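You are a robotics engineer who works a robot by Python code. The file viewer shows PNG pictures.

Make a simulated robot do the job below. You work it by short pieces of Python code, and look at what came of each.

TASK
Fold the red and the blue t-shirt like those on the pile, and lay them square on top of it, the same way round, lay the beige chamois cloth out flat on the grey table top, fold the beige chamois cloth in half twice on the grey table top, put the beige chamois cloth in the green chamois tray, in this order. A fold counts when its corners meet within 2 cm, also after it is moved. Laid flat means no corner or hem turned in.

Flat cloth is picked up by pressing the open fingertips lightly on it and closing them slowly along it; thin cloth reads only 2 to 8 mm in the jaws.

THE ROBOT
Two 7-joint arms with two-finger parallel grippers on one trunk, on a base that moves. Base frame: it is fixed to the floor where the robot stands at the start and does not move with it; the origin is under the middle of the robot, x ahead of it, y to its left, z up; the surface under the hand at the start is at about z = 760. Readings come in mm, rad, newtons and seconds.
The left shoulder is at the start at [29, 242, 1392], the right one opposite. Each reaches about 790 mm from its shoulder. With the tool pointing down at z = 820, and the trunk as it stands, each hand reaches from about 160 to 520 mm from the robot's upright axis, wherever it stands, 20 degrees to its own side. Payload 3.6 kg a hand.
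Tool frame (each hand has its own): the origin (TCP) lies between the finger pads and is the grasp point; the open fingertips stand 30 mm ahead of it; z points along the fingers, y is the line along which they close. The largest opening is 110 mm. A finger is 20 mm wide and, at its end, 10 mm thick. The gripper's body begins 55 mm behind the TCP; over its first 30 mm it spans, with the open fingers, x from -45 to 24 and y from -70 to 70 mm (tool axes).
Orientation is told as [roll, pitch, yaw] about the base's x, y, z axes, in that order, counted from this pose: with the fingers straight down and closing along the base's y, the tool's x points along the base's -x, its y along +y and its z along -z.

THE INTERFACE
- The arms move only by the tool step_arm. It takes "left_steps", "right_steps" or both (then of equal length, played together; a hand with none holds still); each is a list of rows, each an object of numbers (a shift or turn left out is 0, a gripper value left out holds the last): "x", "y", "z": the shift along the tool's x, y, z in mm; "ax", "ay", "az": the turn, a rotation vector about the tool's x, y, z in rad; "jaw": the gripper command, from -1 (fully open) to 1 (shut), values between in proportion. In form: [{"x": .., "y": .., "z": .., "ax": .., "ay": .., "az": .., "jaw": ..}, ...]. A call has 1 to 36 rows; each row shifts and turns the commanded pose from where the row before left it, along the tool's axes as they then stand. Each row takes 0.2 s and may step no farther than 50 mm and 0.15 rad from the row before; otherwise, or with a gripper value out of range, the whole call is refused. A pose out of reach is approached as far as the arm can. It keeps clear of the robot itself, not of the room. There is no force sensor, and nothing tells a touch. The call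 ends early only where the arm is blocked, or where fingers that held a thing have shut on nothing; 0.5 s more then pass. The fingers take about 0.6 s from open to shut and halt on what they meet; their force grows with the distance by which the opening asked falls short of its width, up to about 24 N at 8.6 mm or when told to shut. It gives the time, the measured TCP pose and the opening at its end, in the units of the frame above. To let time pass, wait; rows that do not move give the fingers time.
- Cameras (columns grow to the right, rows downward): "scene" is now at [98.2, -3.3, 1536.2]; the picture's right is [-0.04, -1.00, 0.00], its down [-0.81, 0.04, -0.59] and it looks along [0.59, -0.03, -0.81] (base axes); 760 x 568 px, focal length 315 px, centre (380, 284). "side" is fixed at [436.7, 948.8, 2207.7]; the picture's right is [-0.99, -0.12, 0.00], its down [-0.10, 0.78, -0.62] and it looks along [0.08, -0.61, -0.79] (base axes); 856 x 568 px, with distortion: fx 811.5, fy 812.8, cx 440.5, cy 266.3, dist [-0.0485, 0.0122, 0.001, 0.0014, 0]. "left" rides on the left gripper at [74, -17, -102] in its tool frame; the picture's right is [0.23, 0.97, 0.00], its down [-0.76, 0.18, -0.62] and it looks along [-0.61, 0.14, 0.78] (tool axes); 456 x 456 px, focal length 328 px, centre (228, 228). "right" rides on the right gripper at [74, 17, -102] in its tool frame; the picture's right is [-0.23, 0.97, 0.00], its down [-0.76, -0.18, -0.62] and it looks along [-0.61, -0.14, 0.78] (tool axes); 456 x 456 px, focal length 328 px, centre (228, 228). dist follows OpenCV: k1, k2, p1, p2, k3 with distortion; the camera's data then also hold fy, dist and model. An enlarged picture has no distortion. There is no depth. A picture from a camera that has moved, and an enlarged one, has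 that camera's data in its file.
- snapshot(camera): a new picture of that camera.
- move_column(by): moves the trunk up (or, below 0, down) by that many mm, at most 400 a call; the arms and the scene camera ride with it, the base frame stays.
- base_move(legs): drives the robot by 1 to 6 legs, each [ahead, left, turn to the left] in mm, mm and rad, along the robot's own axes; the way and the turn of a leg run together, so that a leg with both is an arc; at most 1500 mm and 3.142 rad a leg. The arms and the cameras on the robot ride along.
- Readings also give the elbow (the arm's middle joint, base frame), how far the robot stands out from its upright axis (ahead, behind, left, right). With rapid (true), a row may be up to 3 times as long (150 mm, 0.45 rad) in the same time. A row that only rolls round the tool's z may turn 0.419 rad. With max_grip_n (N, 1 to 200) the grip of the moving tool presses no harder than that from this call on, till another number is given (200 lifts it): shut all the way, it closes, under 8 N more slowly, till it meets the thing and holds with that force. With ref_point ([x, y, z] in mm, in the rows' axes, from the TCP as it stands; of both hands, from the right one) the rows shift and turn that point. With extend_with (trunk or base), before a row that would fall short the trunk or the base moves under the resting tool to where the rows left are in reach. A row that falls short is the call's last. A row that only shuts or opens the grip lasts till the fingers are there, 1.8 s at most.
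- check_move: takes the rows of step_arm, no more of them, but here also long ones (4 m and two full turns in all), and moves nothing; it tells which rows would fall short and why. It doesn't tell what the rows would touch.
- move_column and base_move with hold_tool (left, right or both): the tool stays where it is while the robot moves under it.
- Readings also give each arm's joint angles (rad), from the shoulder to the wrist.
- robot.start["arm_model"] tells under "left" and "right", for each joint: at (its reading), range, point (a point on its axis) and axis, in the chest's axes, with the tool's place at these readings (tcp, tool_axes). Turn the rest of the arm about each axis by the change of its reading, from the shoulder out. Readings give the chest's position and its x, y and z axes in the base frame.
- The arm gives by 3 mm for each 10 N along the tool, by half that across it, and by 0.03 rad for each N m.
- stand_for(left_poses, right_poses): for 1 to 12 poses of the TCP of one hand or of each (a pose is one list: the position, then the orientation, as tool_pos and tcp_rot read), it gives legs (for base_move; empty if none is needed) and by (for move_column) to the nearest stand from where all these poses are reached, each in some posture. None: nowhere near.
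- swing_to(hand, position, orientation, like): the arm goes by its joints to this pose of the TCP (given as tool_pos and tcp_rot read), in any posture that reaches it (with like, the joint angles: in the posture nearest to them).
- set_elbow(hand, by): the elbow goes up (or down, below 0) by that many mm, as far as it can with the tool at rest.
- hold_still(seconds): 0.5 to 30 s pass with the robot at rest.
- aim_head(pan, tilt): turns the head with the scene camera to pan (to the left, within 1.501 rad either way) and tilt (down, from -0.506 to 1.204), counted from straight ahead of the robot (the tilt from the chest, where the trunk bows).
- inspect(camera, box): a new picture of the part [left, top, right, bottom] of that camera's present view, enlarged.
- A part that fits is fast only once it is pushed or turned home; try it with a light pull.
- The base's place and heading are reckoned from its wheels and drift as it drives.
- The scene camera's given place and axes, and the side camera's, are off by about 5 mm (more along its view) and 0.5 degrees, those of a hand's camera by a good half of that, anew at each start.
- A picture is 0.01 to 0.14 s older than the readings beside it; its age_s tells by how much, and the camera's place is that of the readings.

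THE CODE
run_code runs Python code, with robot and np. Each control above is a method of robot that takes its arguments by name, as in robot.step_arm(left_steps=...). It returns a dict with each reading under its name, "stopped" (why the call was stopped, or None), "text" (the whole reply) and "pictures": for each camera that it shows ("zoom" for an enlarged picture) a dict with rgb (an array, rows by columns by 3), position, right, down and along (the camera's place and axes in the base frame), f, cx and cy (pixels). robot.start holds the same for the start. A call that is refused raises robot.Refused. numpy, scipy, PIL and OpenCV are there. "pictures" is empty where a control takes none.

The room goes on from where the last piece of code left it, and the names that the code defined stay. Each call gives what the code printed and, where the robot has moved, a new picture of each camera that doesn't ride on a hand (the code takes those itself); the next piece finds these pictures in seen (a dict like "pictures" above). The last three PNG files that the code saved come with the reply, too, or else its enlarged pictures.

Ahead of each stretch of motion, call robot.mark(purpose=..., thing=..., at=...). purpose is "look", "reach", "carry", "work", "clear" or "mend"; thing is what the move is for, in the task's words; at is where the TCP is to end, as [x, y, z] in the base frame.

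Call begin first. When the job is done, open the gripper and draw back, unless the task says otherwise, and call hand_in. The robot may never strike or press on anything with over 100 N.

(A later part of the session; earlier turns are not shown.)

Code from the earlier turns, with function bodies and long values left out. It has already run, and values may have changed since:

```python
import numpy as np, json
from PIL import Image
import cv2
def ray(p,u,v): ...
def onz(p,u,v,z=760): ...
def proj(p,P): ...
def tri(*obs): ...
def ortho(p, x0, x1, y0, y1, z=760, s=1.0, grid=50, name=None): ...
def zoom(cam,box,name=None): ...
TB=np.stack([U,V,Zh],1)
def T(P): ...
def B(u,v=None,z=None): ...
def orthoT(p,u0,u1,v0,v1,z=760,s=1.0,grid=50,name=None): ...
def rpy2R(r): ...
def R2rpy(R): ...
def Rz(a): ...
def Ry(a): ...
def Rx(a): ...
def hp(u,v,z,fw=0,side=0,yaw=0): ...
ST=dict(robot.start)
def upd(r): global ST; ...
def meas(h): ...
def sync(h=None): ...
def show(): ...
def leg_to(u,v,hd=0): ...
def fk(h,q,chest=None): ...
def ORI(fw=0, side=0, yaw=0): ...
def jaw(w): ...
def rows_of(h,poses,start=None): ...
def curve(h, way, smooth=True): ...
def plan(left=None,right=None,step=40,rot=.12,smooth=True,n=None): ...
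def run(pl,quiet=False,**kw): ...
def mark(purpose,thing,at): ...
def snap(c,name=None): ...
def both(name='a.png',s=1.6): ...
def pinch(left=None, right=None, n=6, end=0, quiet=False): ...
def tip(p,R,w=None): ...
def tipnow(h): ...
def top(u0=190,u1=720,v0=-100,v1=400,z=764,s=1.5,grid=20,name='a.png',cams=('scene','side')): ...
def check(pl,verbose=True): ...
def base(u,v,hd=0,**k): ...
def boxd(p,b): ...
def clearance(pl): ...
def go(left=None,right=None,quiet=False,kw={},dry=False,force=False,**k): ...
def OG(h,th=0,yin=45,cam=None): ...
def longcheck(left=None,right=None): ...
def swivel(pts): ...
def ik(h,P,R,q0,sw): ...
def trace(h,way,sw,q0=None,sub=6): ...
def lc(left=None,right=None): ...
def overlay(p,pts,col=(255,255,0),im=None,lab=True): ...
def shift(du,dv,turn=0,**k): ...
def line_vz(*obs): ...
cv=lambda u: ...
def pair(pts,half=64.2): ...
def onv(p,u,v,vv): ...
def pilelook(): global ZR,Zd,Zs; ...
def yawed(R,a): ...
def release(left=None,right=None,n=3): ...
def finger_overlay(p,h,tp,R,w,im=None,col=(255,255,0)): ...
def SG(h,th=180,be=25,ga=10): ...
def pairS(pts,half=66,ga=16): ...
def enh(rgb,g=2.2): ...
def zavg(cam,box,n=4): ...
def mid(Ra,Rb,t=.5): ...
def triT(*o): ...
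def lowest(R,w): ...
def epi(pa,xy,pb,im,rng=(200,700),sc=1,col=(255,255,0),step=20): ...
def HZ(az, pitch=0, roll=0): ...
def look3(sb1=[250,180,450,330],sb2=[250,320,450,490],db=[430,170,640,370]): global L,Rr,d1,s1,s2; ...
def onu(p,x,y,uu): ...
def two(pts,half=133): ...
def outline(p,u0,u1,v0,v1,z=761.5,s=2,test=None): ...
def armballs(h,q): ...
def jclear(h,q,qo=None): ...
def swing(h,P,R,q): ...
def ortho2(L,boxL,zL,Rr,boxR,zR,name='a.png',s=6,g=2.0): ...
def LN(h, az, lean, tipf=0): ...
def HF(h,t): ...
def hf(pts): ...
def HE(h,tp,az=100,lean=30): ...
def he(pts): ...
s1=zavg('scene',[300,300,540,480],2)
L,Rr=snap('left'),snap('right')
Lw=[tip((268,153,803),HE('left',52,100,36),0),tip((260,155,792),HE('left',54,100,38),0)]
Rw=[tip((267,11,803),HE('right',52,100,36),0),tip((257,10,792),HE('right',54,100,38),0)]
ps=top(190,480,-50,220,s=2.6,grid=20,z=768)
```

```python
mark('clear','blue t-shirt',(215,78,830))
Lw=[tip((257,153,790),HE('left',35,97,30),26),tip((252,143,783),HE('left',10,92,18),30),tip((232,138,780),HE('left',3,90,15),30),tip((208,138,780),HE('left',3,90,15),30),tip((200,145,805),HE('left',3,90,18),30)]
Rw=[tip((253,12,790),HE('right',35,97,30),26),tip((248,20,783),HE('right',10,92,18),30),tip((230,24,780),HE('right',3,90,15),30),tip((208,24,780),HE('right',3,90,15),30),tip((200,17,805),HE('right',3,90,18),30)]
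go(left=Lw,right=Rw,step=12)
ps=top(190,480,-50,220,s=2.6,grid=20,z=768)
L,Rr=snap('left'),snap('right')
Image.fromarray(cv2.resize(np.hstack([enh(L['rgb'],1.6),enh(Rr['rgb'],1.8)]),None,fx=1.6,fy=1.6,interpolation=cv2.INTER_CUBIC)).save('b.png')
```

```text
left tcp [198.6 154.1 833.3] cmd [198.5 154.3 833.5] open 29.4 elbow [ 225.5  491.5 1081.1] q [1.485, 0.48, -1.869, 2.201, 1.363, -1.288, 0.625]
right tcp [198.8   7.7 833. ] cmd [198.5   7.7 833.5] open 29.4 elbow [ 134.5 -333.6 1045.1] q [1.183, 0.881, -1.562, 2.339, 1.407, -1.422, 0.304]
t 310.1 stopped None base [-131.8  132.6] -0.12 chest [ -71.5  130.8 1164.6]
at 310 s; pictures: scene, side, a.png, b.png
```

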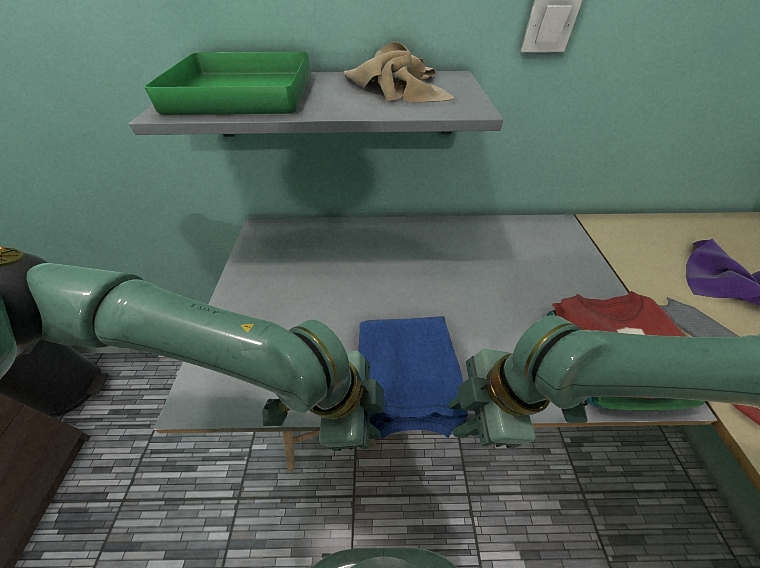

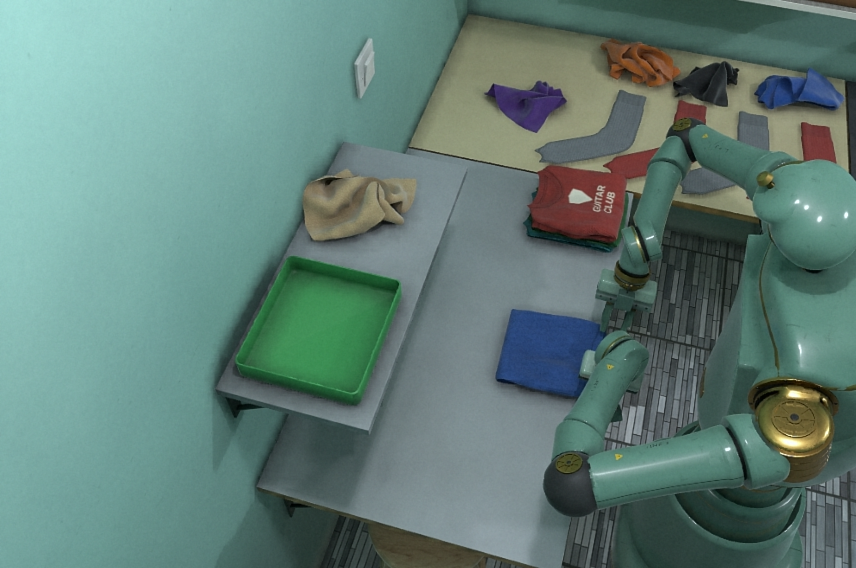

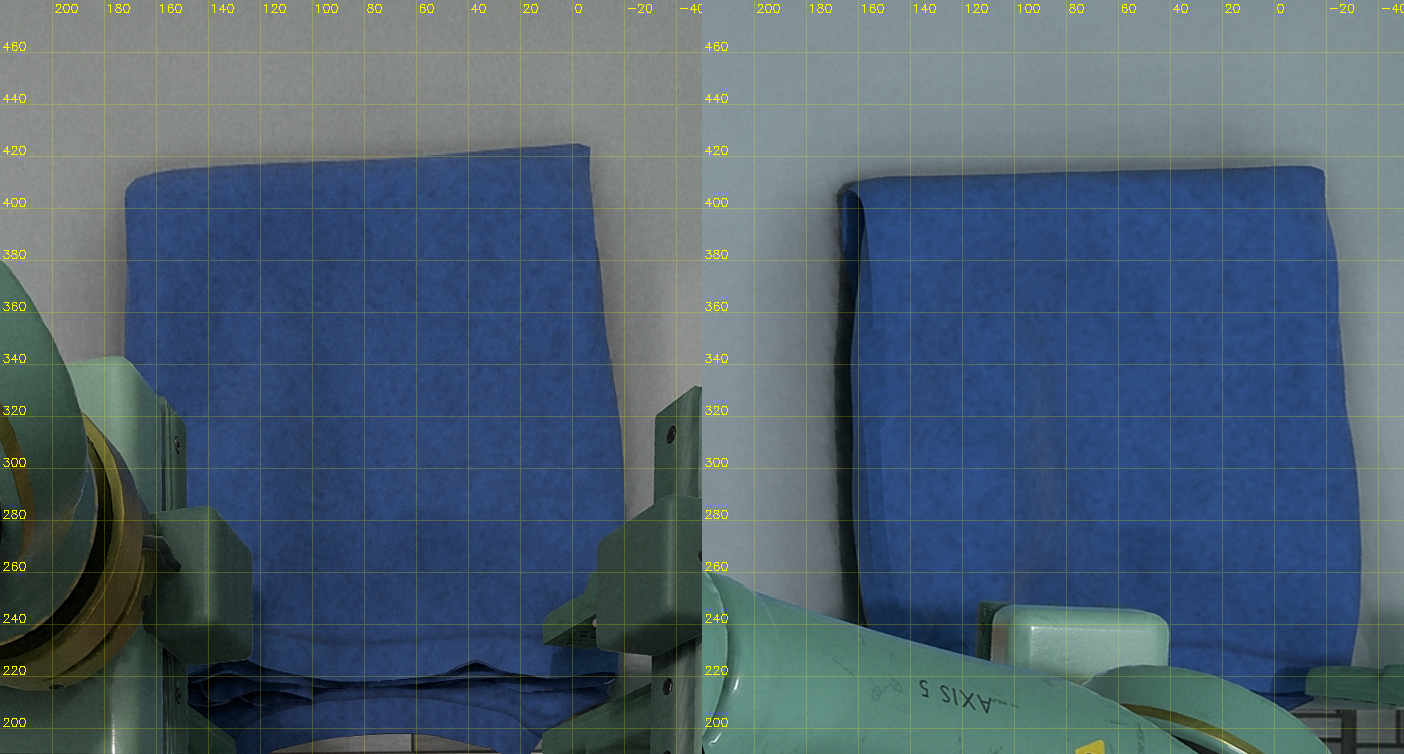

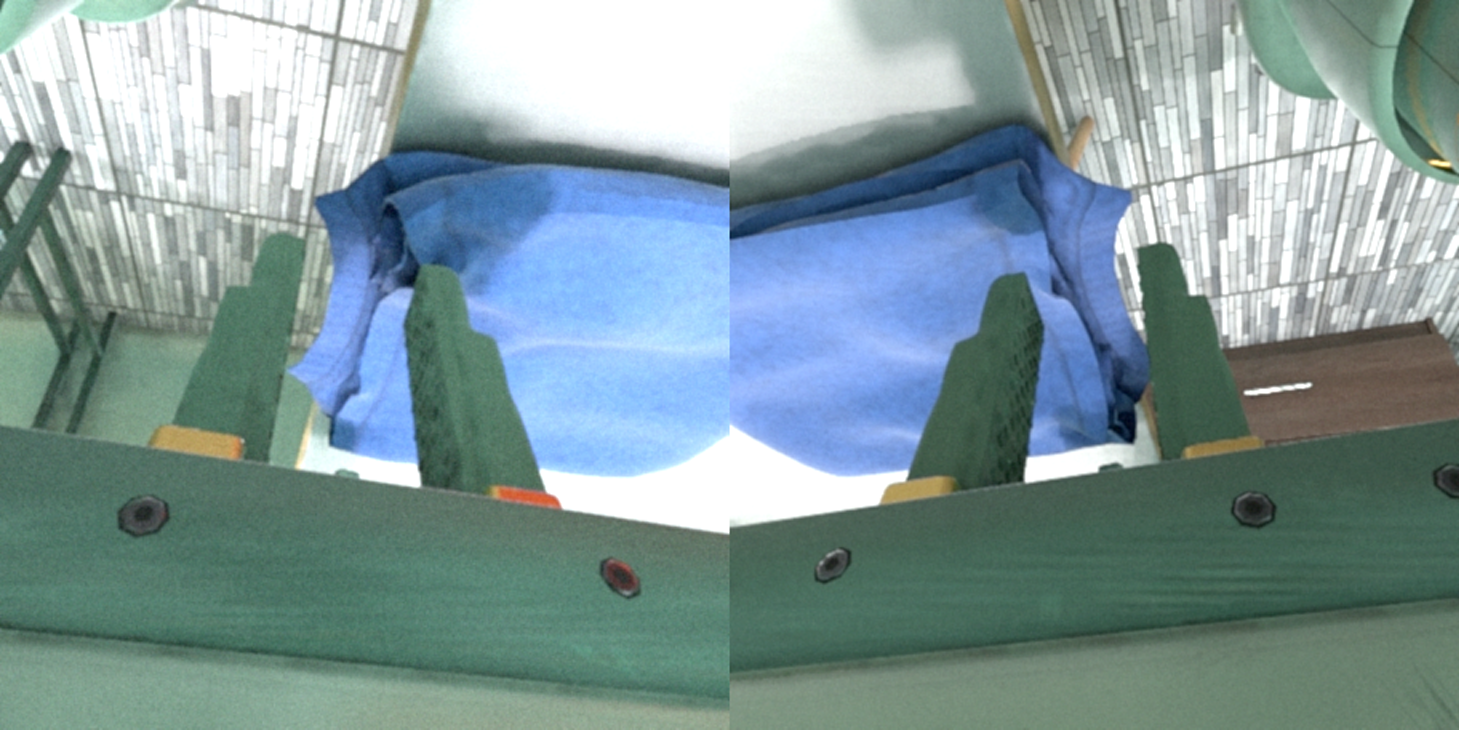

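```python
a1=zavg('left',[180,70,340,230]);a2=zavg('right',[110,60,270,220])
s1=zavg('scene',[360,385,475,450],3)
Image.fromarray(cv2.resize(np.hstack([enh(a1['rgb'],1.6),enh(a2['rgb'],1.7)]),None,fx=1.5,fy=1.5,interpolation=cv2.INTER_CUBIC)).save('b.png')
Image.fromarray(cv2.resize(enh(s1['rgb'],2.6),None,fx=1.7,fy=1.7,interpolation=cv2.INTER_CUBIC)).save('a.png')
ortho2(L,(225,140),768,Rr,(225,15),768,name='c.png',g=1.6)
print(L['position']@TB,Rr['position']@TB)
```

```text
[177.42327412 255.28789983 907.3       ] [177.81828284 -93.72250684 907.5       ]
at 310 s; pictures: b.png, a.png, c.png
```

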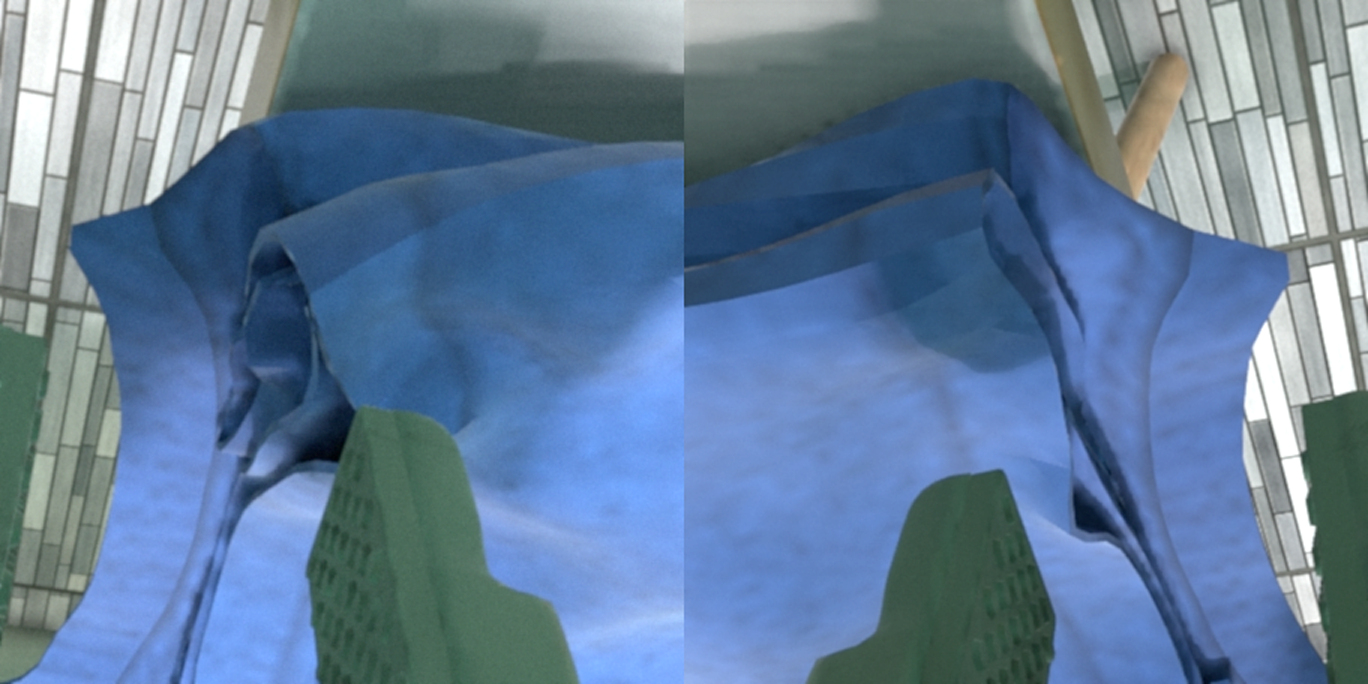

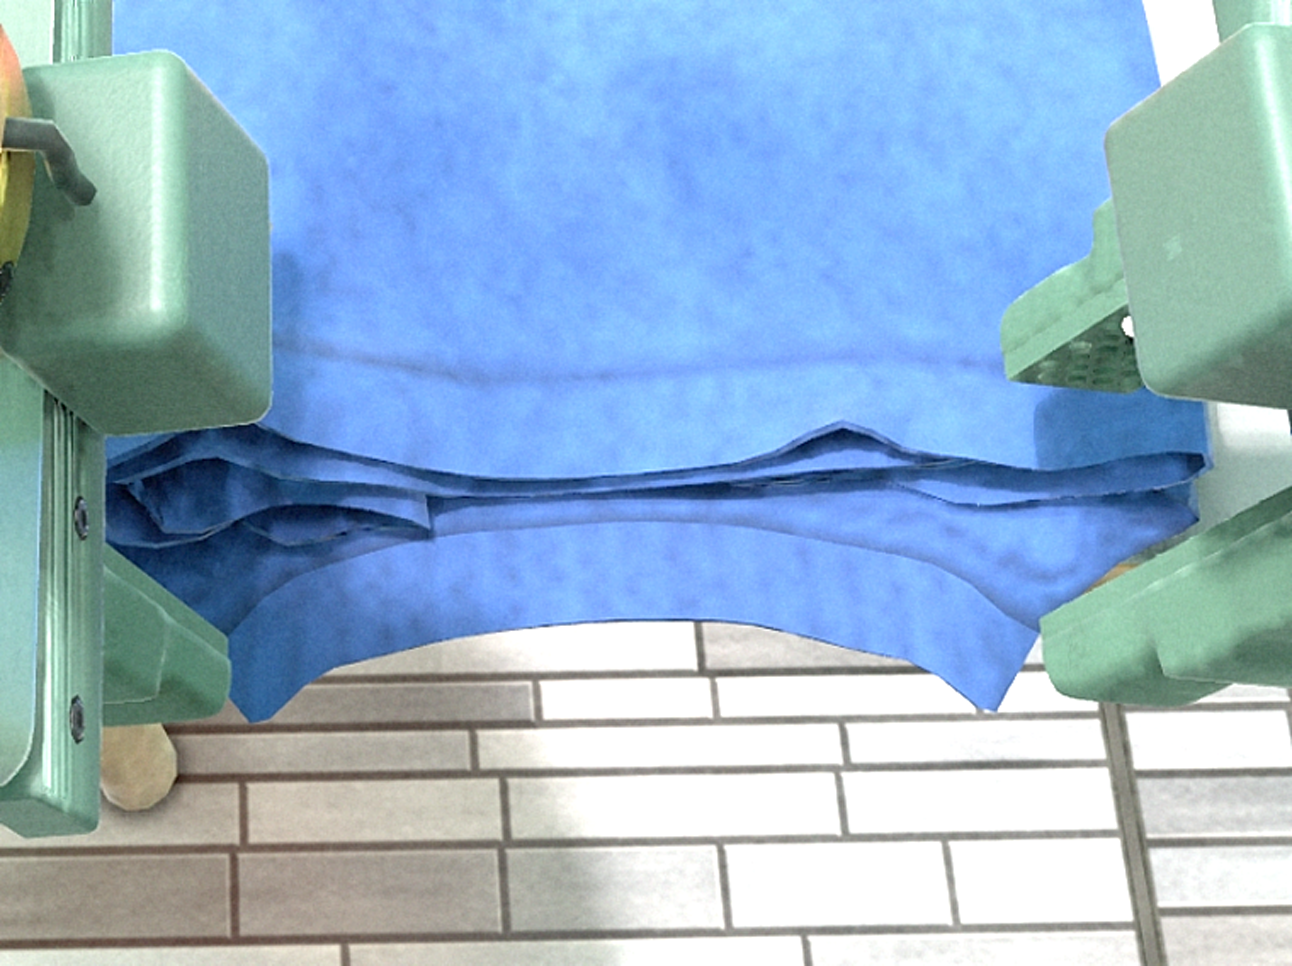

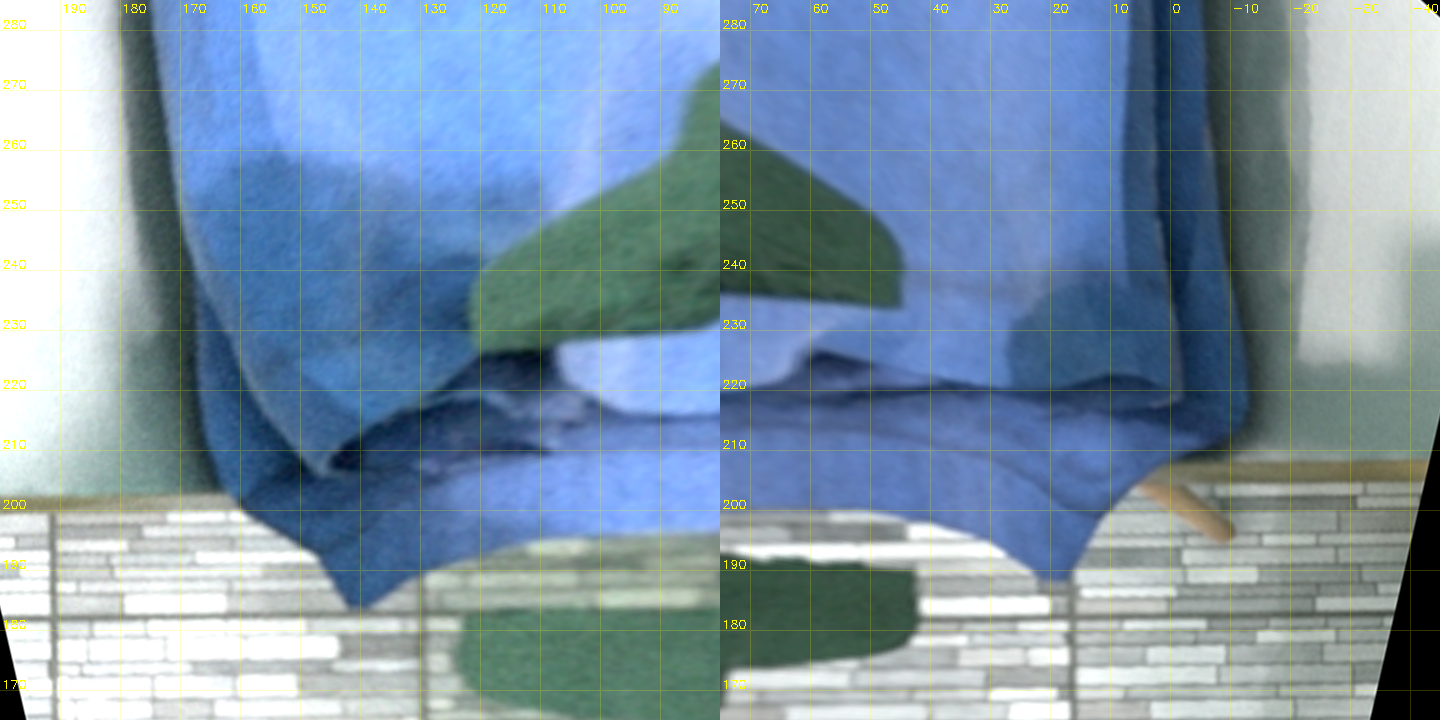

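```python
mark('reach','blue t-shirt',(280,78,797))
shift(0,-54,hold_tool='both')
RPl,RPr=HE('left',0,90,9),HE('right',0,90,9)
go(left=[tip((245,139,800),RPl,24),tip((277,137,788),RPl,22),tip((280,137,768),RPl,22)],right=[tip((245,22,800),RPr,24),tip((279,24,788),RPr,22),tip((282,24,768),RPr,22)],step=[30,20,10],quiet=True)
mark('work','blue t-shirt',(246,78,797))
go(left=[tip((249,137,768),RPl,22)],right=[tip((247,24,768),RPr,22)],step=9)
L,Rr=snap('left'),snap('right')
ortho2(L,(205,140),766,Rr,(205,15),766,name='c.png',g=1.6)
ps=top(140,430,-50,220,s=2.6,grid=20,z=768)
```

```text
left tcp [198.9 155.7 832.9] cmd [198.9 155.7 832.9] open 29.4 elbow [ 198.2  492.6 1088.9] q [1.491, 0.674, -1.89, 2.286, 1.346, -1.241, 0.499]
right tcp [199.6   9.5 833. ] cmd [199.6   9.5 833. ] open 29.4 elbow [ 171.9 -338.1 1027.9] q [1.203, 0.681, -1.581, 2.276, 1.4, -1.503, 0.464]
t 311.9 stopped None base [-132.5   76.6] -0.12 chest [ -71.7   78.2 1164.6]
left tcp [250.2 140.7 799.5] cmd [249.  141.7 797.6] open 20.6 elbow [ 226.   442.1 1087.3] q [1.51, 0.49, -1.909, 1.981, 1.539, -1.295, 0.377]
right tcp [246.9  18.4 798.3] cmd [247.   19.3 797.6] open 19.6 elbow [ 199.5 -293.3 1027.1] q [1.257, 0.518, -1.623, 1.979, 1.543, -1.578, 0.394]
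t 315.3 stopped None base [-132.6   76.6] -0.12 chest [ -71.6   77.4 1164.9]
at 315 s; pictures: scene, side, c.png, a.png
```

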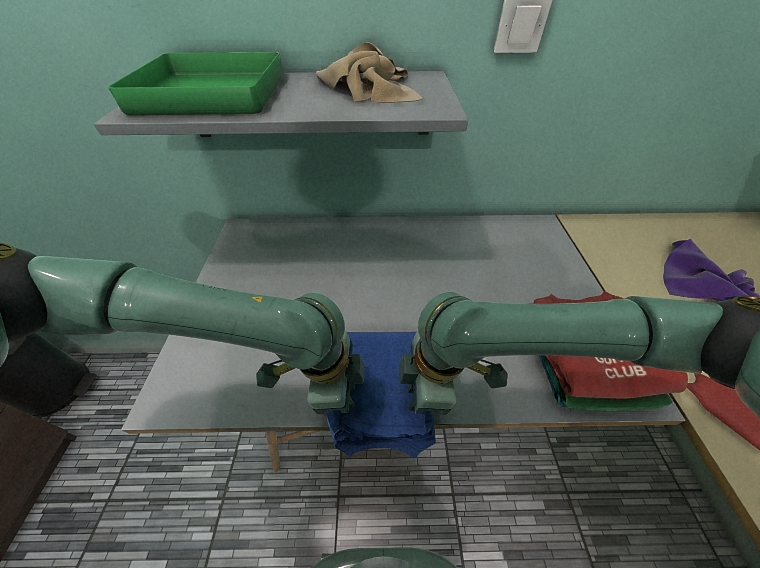

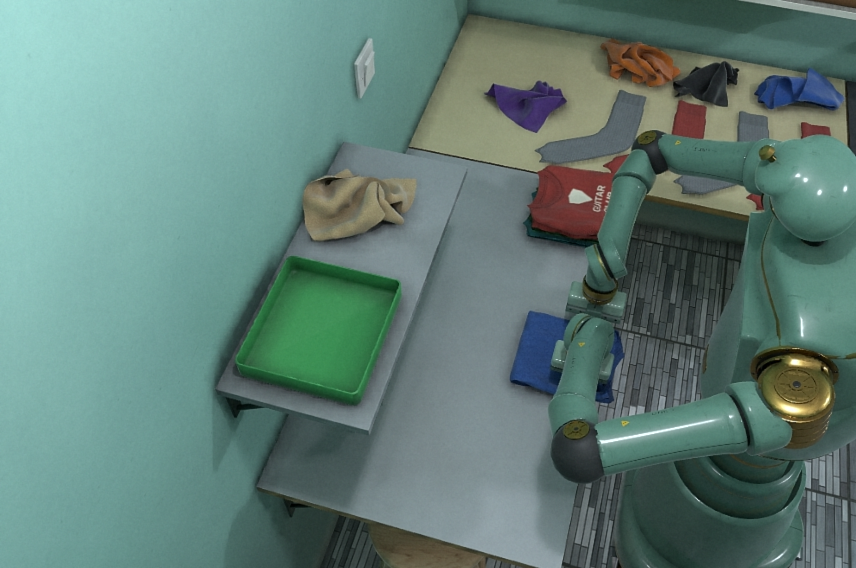

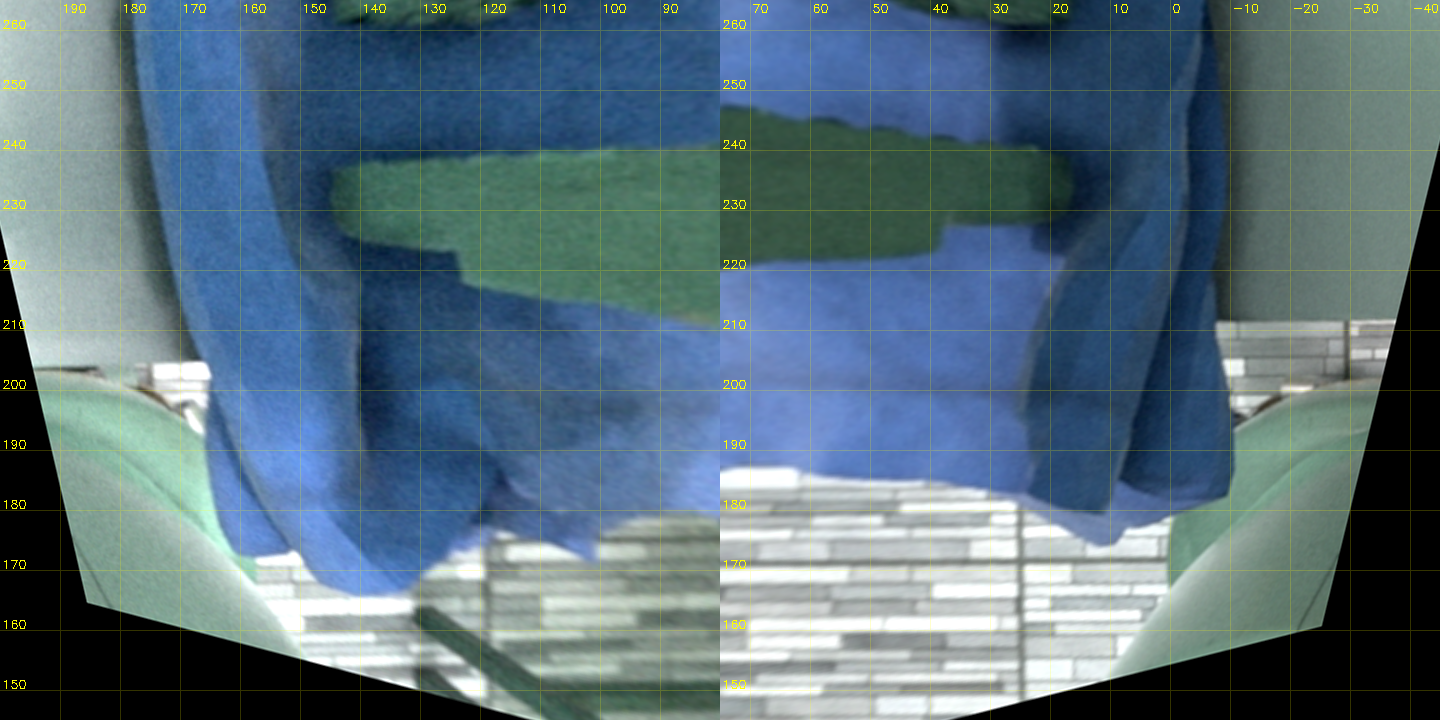

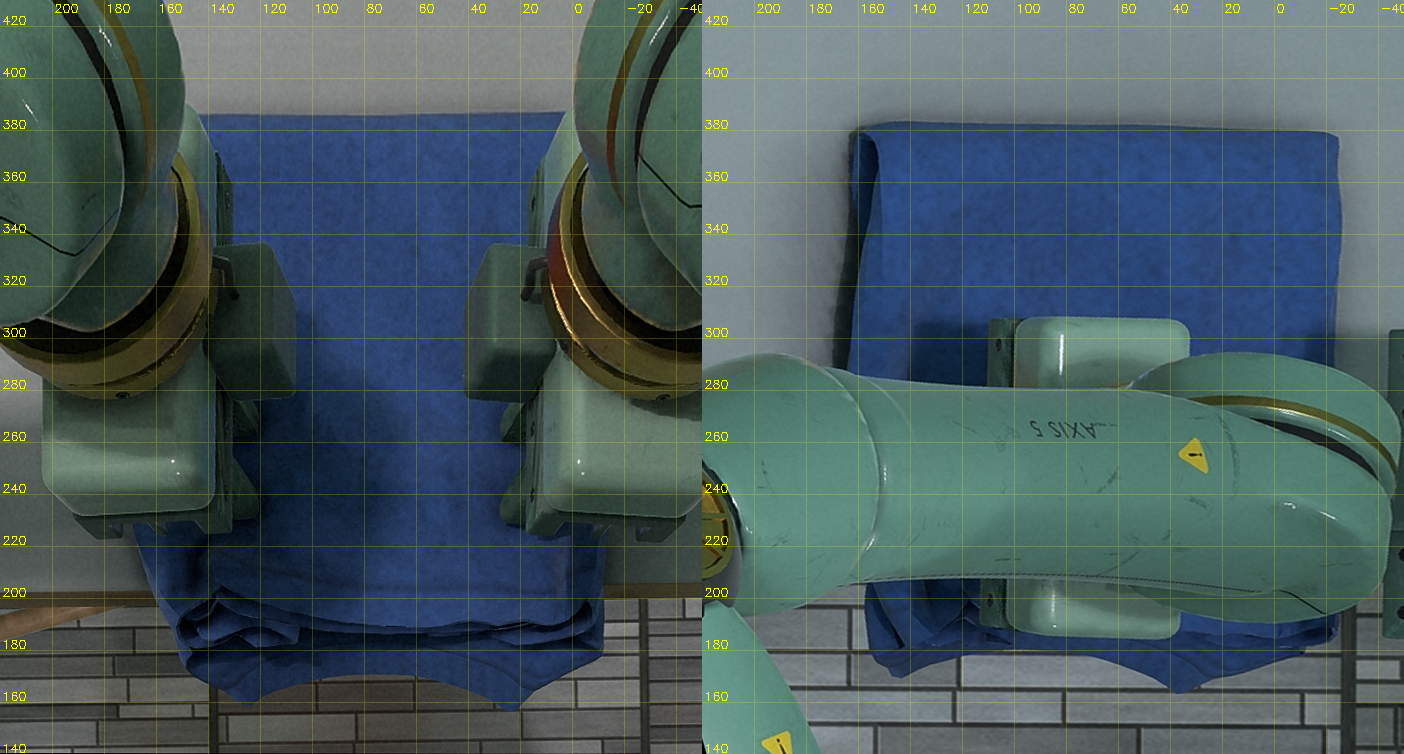

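```python
def OGh(h,t,y=45): return OG(h,t,y,1)
go(left=[tip((245,137,768),RPl,22)],right=[tip((243,24,768),RPr,22)],step=9,quiet=True)
mark('reach','blue t-shirt',(175,78,758))
Lw=[tip((245,139,798),RPl,26),tip((215,168,822),OGh('left',75),45),tip((168,192,805),OGh('left',30),58),tip((152,186,760),OGh('left',0),60)]
Rw=[tip((243,22,798),RPr,26),tip((217,-10,822),OGh('right',75),45),tip((172,-36,805),OGh('right',30),58),tip((157,-30,760),OGh('right',0),60)]
go(left=Lw,right=Rw,step=[25,35,35,30])
L,Rr=snap('left'),snap('right')
Image.fromarray(cv2.resize(np.hstack([enh(L['rgb'],1.6),enh(Rr['rgb'],1.8)]),None,fx=1.6,fy=1.6,interpolation=cv2.INTER_CUBIC)).save('b.png')
s1=zavg('scene',[300,400,460,490],3)
Image.fromarray(cv2.resize(enh(s1['rgb'],2.4),None,fx=1.7,fy=1.7,interpolation=cv2.INTER_CUBIC)).save('a.png')
```

```text
left tcp [130.7 206.5 760.1] cmd [130.8 207.2 760. ] open 59.5 elbow [-70.4 548.7 950.1] q [0.045, 0.911, -1.253, 1.859, -1.995, -0.904, 1.216]
right tcp [135.7 -52.  759.6] cmd [135.8 -51.2 760. ] open 59.8 elbow [-234.9 -237.9  918.9] q [-0.571, 0.253, -0.14, 1.857, -1.051, 0.838, -0.998]
t 320.3 stopped None base [-132.6   76.6] -0.12 chest [ -72.    77.5 1165.4]
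at 320 s; pictures: scene, side, b.png, a.png
```

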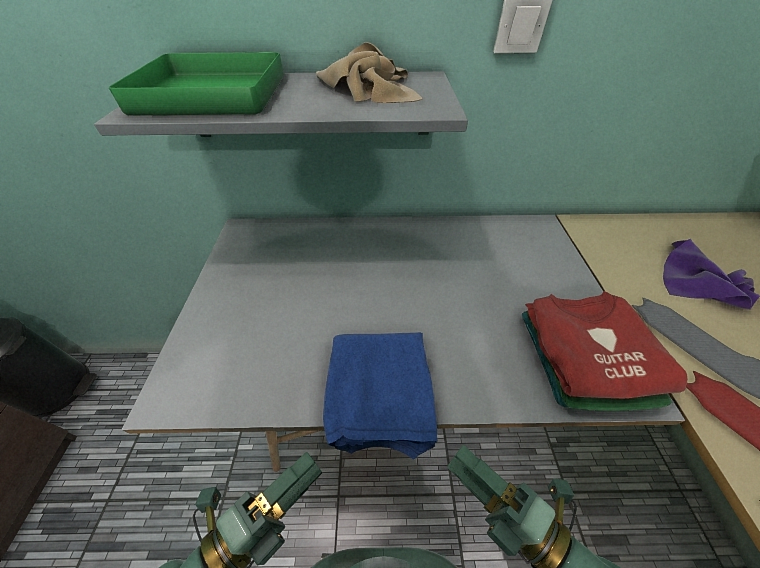

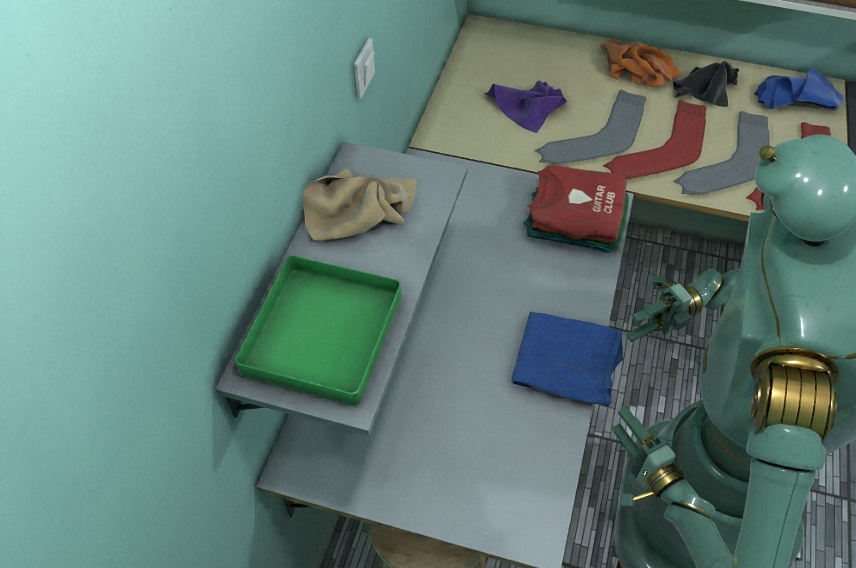

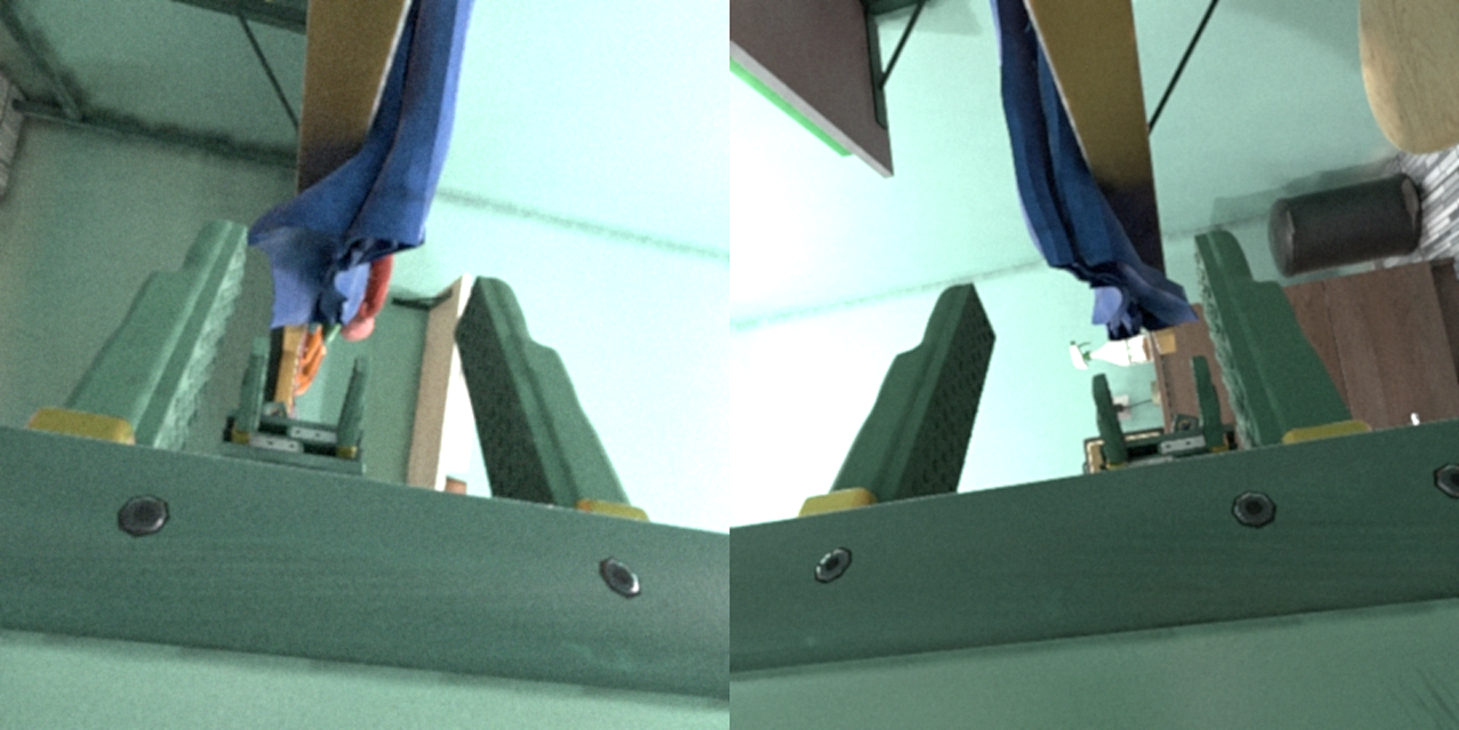

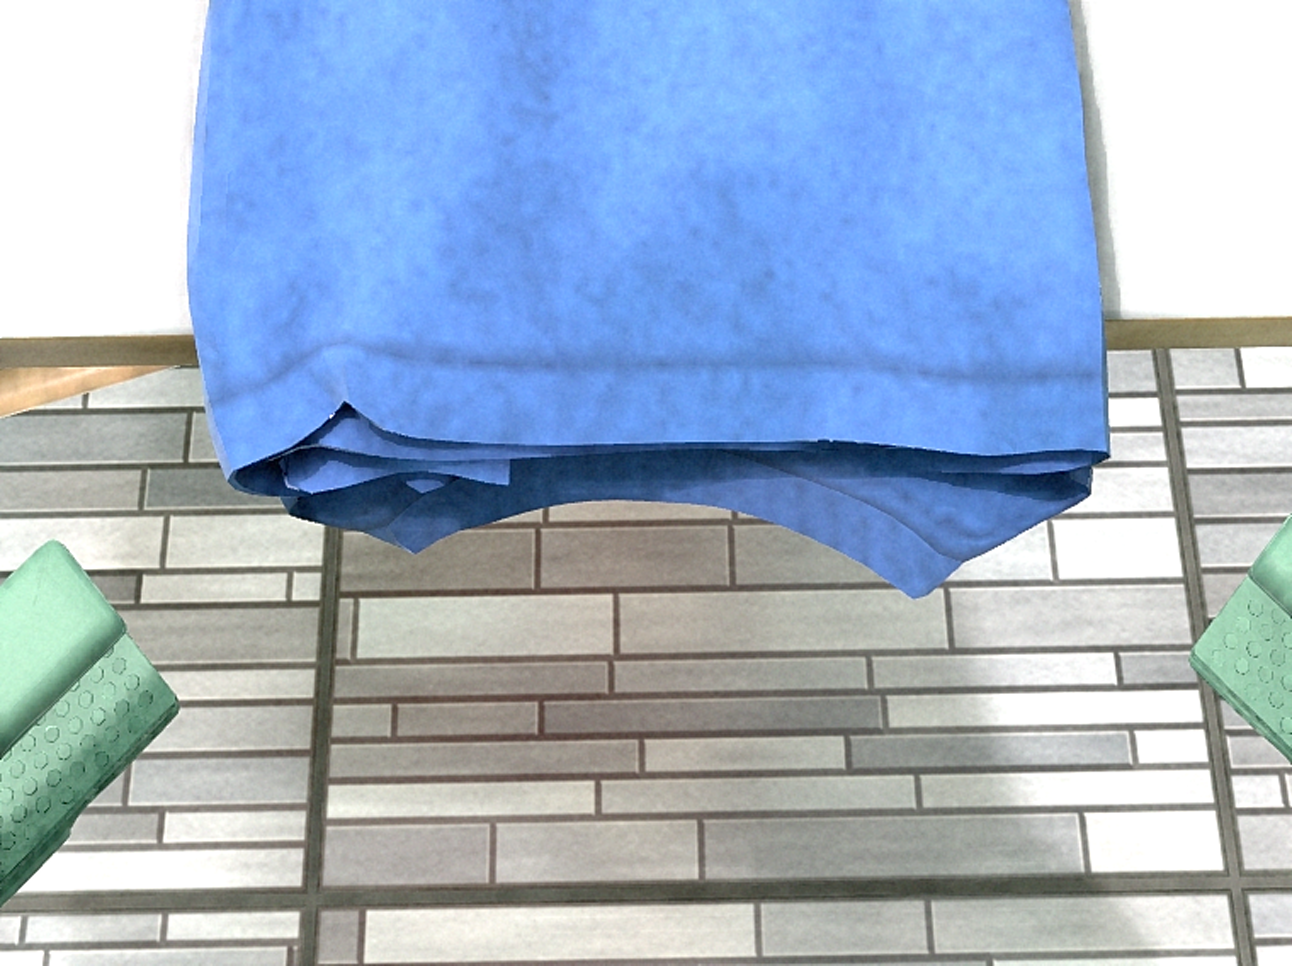

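```python
a1=zavg('left',[140,80,300,240]);a2=zavg('right',[150,80,310,240])
Image.fromarray(cv2.resize(np.hstack([enh(a1['rgb'],1.6),enh(a2['rgb'],1.9)]),None,fx=1.5,fy=1.5,interpolation=cv2.INTER_CUBIC)).save('b.png')
print('L collar',triT((L,250/1.6,243/1.6),(s1,415/1.7,553/1.7)),'L hem',triT((L,423/1.6,243/1.6),(s1,230/1.7,482/1.7)))
print('R collar',triT((Rr,(1196-730)/1.6,318/1.6),(s1,920/1.7,597/1.7)),'R hem',triT((Rr,(1052-730)/1.6,265/1.6),(s1,1108/1.7,455/1.7)))
def GR(h,th):
    # level corner grip turned over by th; the last part levels the pads for the release
    if th<=120: return OG(h,th,47,1)
    return mid(OG(h,120,47,1),SG(h,180,25,38),(th-120)/60)
print((GR('left',180).T@TB).round(2),(GR('left',120).T@TB).round(2),(SG('left',180,25,38).T@TB).round(2))
def carry(pts,half=62): return [tip((u,v+half,z),GR('left',t),0) for u,v,z,t in pts],[tip((u,v-half,z),GR('right',t),0) for u,v,z,t in pts]
up=[(196,77,760,0),(215,77,815,15),(240,77,862,32),(290,77,945,65),(255,50,1020,100),(192,11,1050,120)]
lay=[(190,11,1010,120),(260,11,980,135),(330,11,910,160),(358,11,855,180)]
for n in(3,4,5,6): print(n,lc(*carry(up[:n])))
print(lc(*carry(up+lay)))
```

```text
L collar (array([174.3, 126.2, 719.5]), [0.7, 0.7]) L hem (array([174.5, 158.7, 779.9]), [2.7, 2.7])
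R collar (array([156.7,  22.3, 731.9]), [5.6, 5.6]) R hem (array([174.6, -11.7, 776.6]), [3.0, 3.0])
[[-0.79  0.62 -0.  ]
 [ 0.26  0.33 -0.91]
 [-0.56 -0.71 -0.42]] [[-0.37  0.68 -0.63]
 [ 0.87  0.   -0.5 ]
 [-0.34 -0.73 -0.59]] [[-0.79  0.62  0.  ]
 [ 0.26  0.33 -0.91]
 [-0.56 -0.71 -0.42]]
3 every row is in reach
4 every row is in reach
5 every row is in reach
6 every row is in reach
every row is in reach
at 320 s; pictures: scene, side, b.png
```

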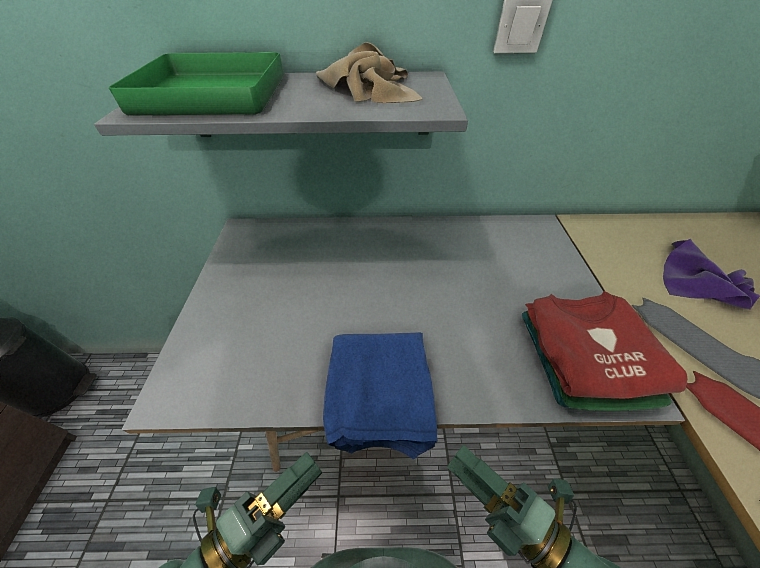

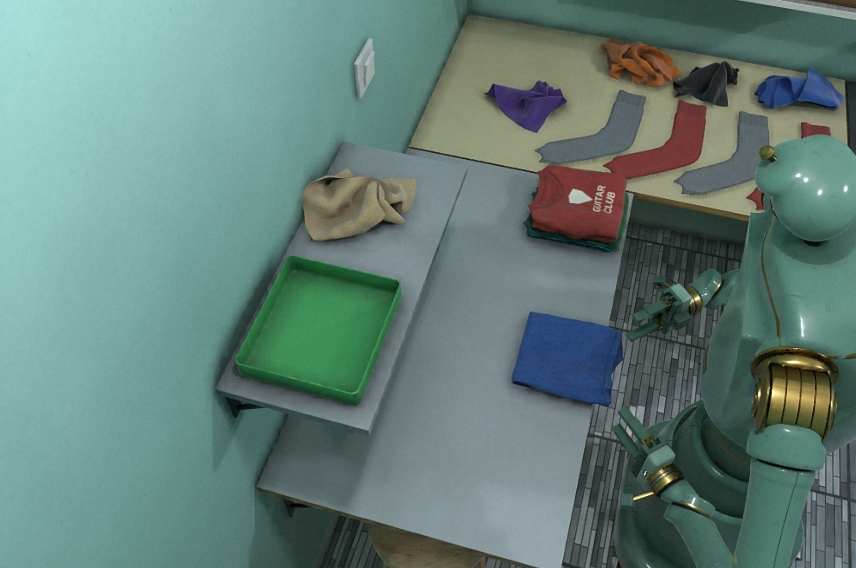

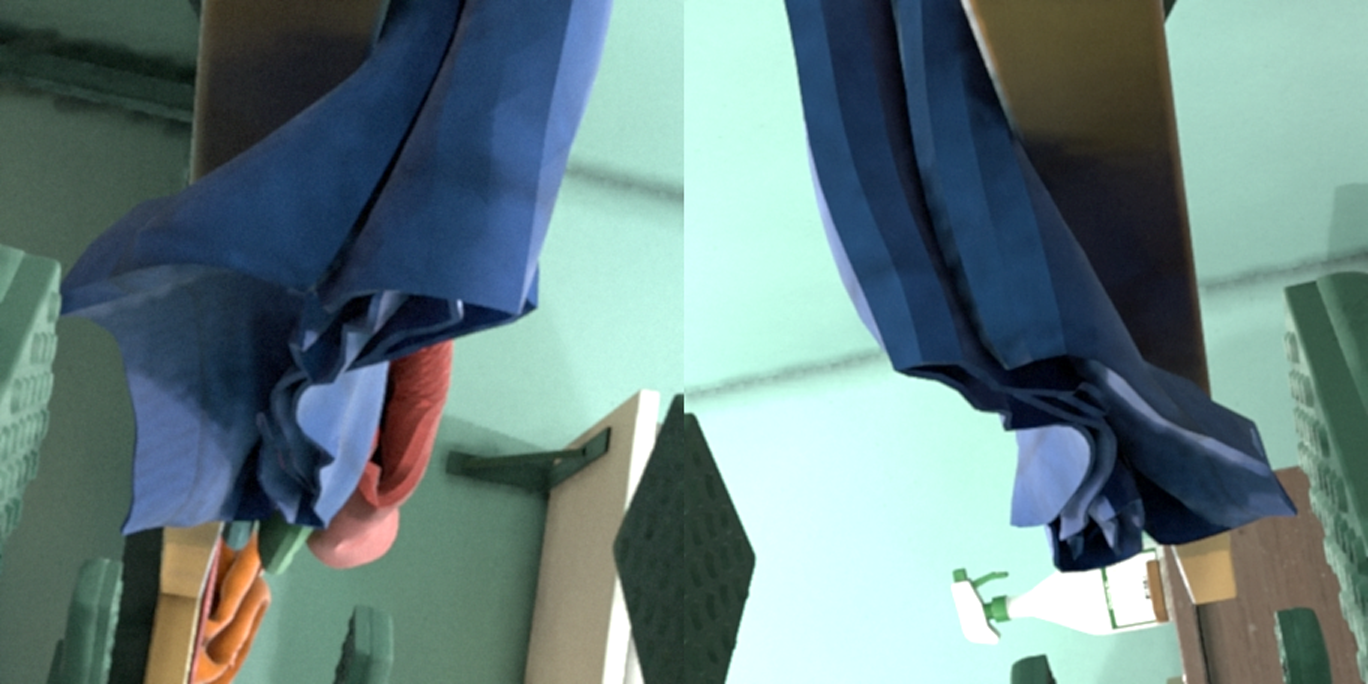

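```python
s2=zavg('scene',[270,410,500,510],2);im=enh(s2['rgb'],1.8)
for h in('left','right'): im=finger_overlay(s2,h,T(meas(h)[0]+30*meas(h)[1][:,2]),meas(h)[1],ST[h+'_opening'],im=im,col=(255,0,0))
Image.fromarray(cv2.resize(im,None,fx=1.8,fy=1.8,interpolation=cv2.INTER_CUBIC)).save('a.png')
print('edge',T(onz(s1,100/1.7,336/1.7,760)),T(onz(s1,1200/1.7,319/1.7,760)))
```

```text
edge [204.9 190.3 760. ] [208. -38. 760.]
at 320 s; pictures: a.png
```

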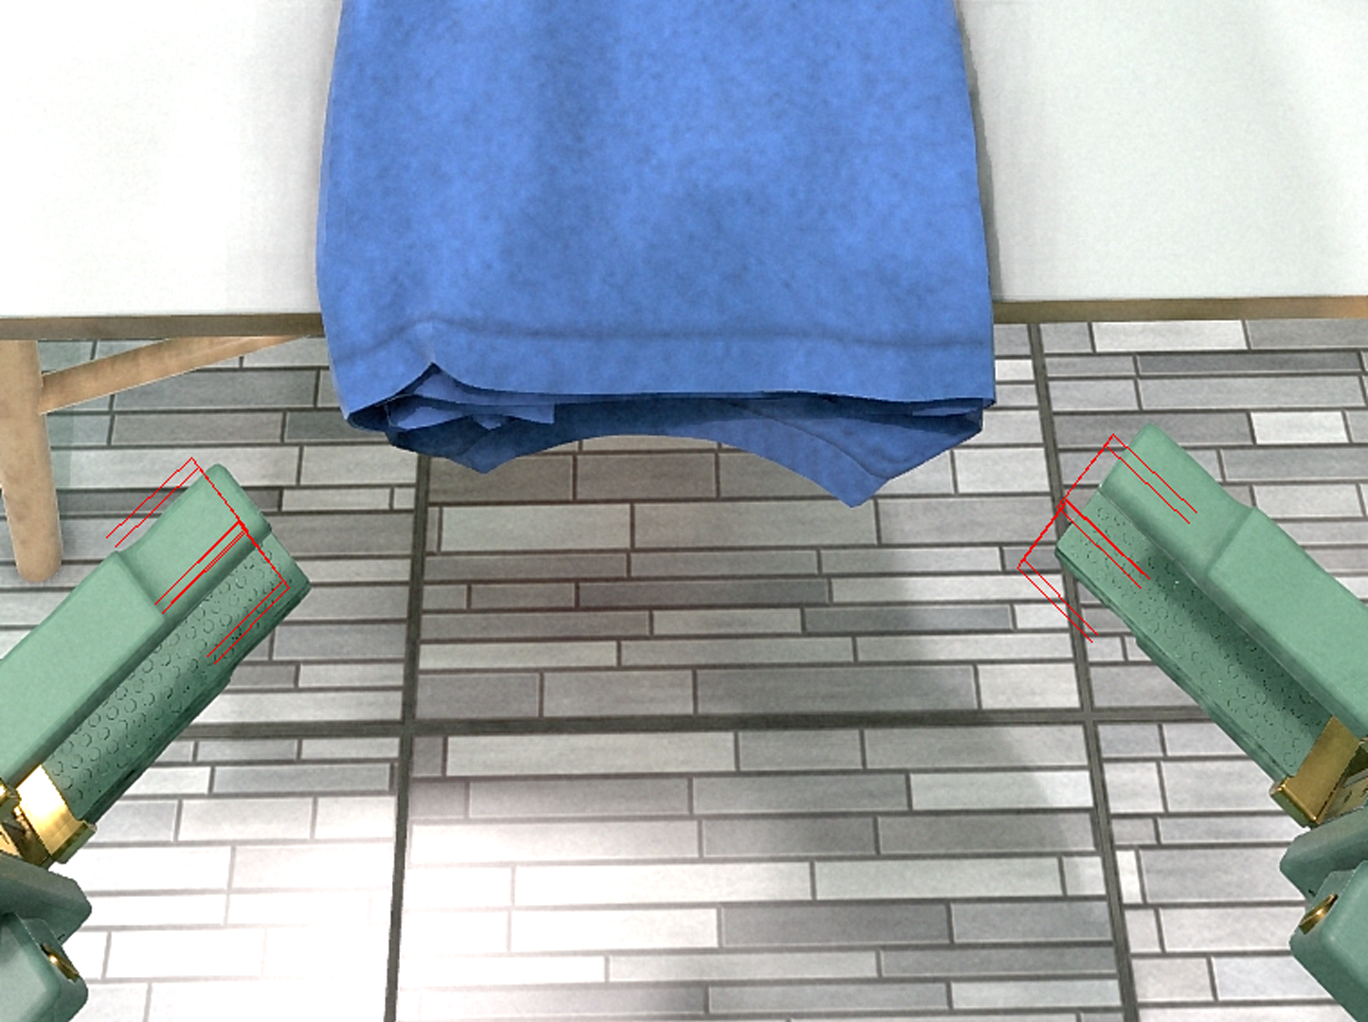

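```python
Gl,Gr=GR('left',0),GR('right',0)
go(left=[tip((158,182,752),Gl,84),tip((195,142,752),Gl,84)],right=[tip((158,-15,752),Gr,84),tip((194,24,752),Gr,84)],step=18,force=True,quiet=True)
L,Rr=snap('left'),snap('right')
Image.fromarray(cv2.resize(np.hstack([enh(L['rgb'],1.6),enh(Rr['rgb'],1.8)]),None,fx=1.6,fy=1.6,interpolation=cv2.INTER_CUBIC)).save('b.png')
s1=zavg('scene',[300,400,460,490],3)
Image.fromarray(cv2.resize(enh(s1['rgb'],2.0),None,fx=1.5,fy=1.5,interpolation=cv2.INTER_CUBIC)).save('a.png')
```

```text
at 322 s; pictures: scene, side, b.png, a.png
```

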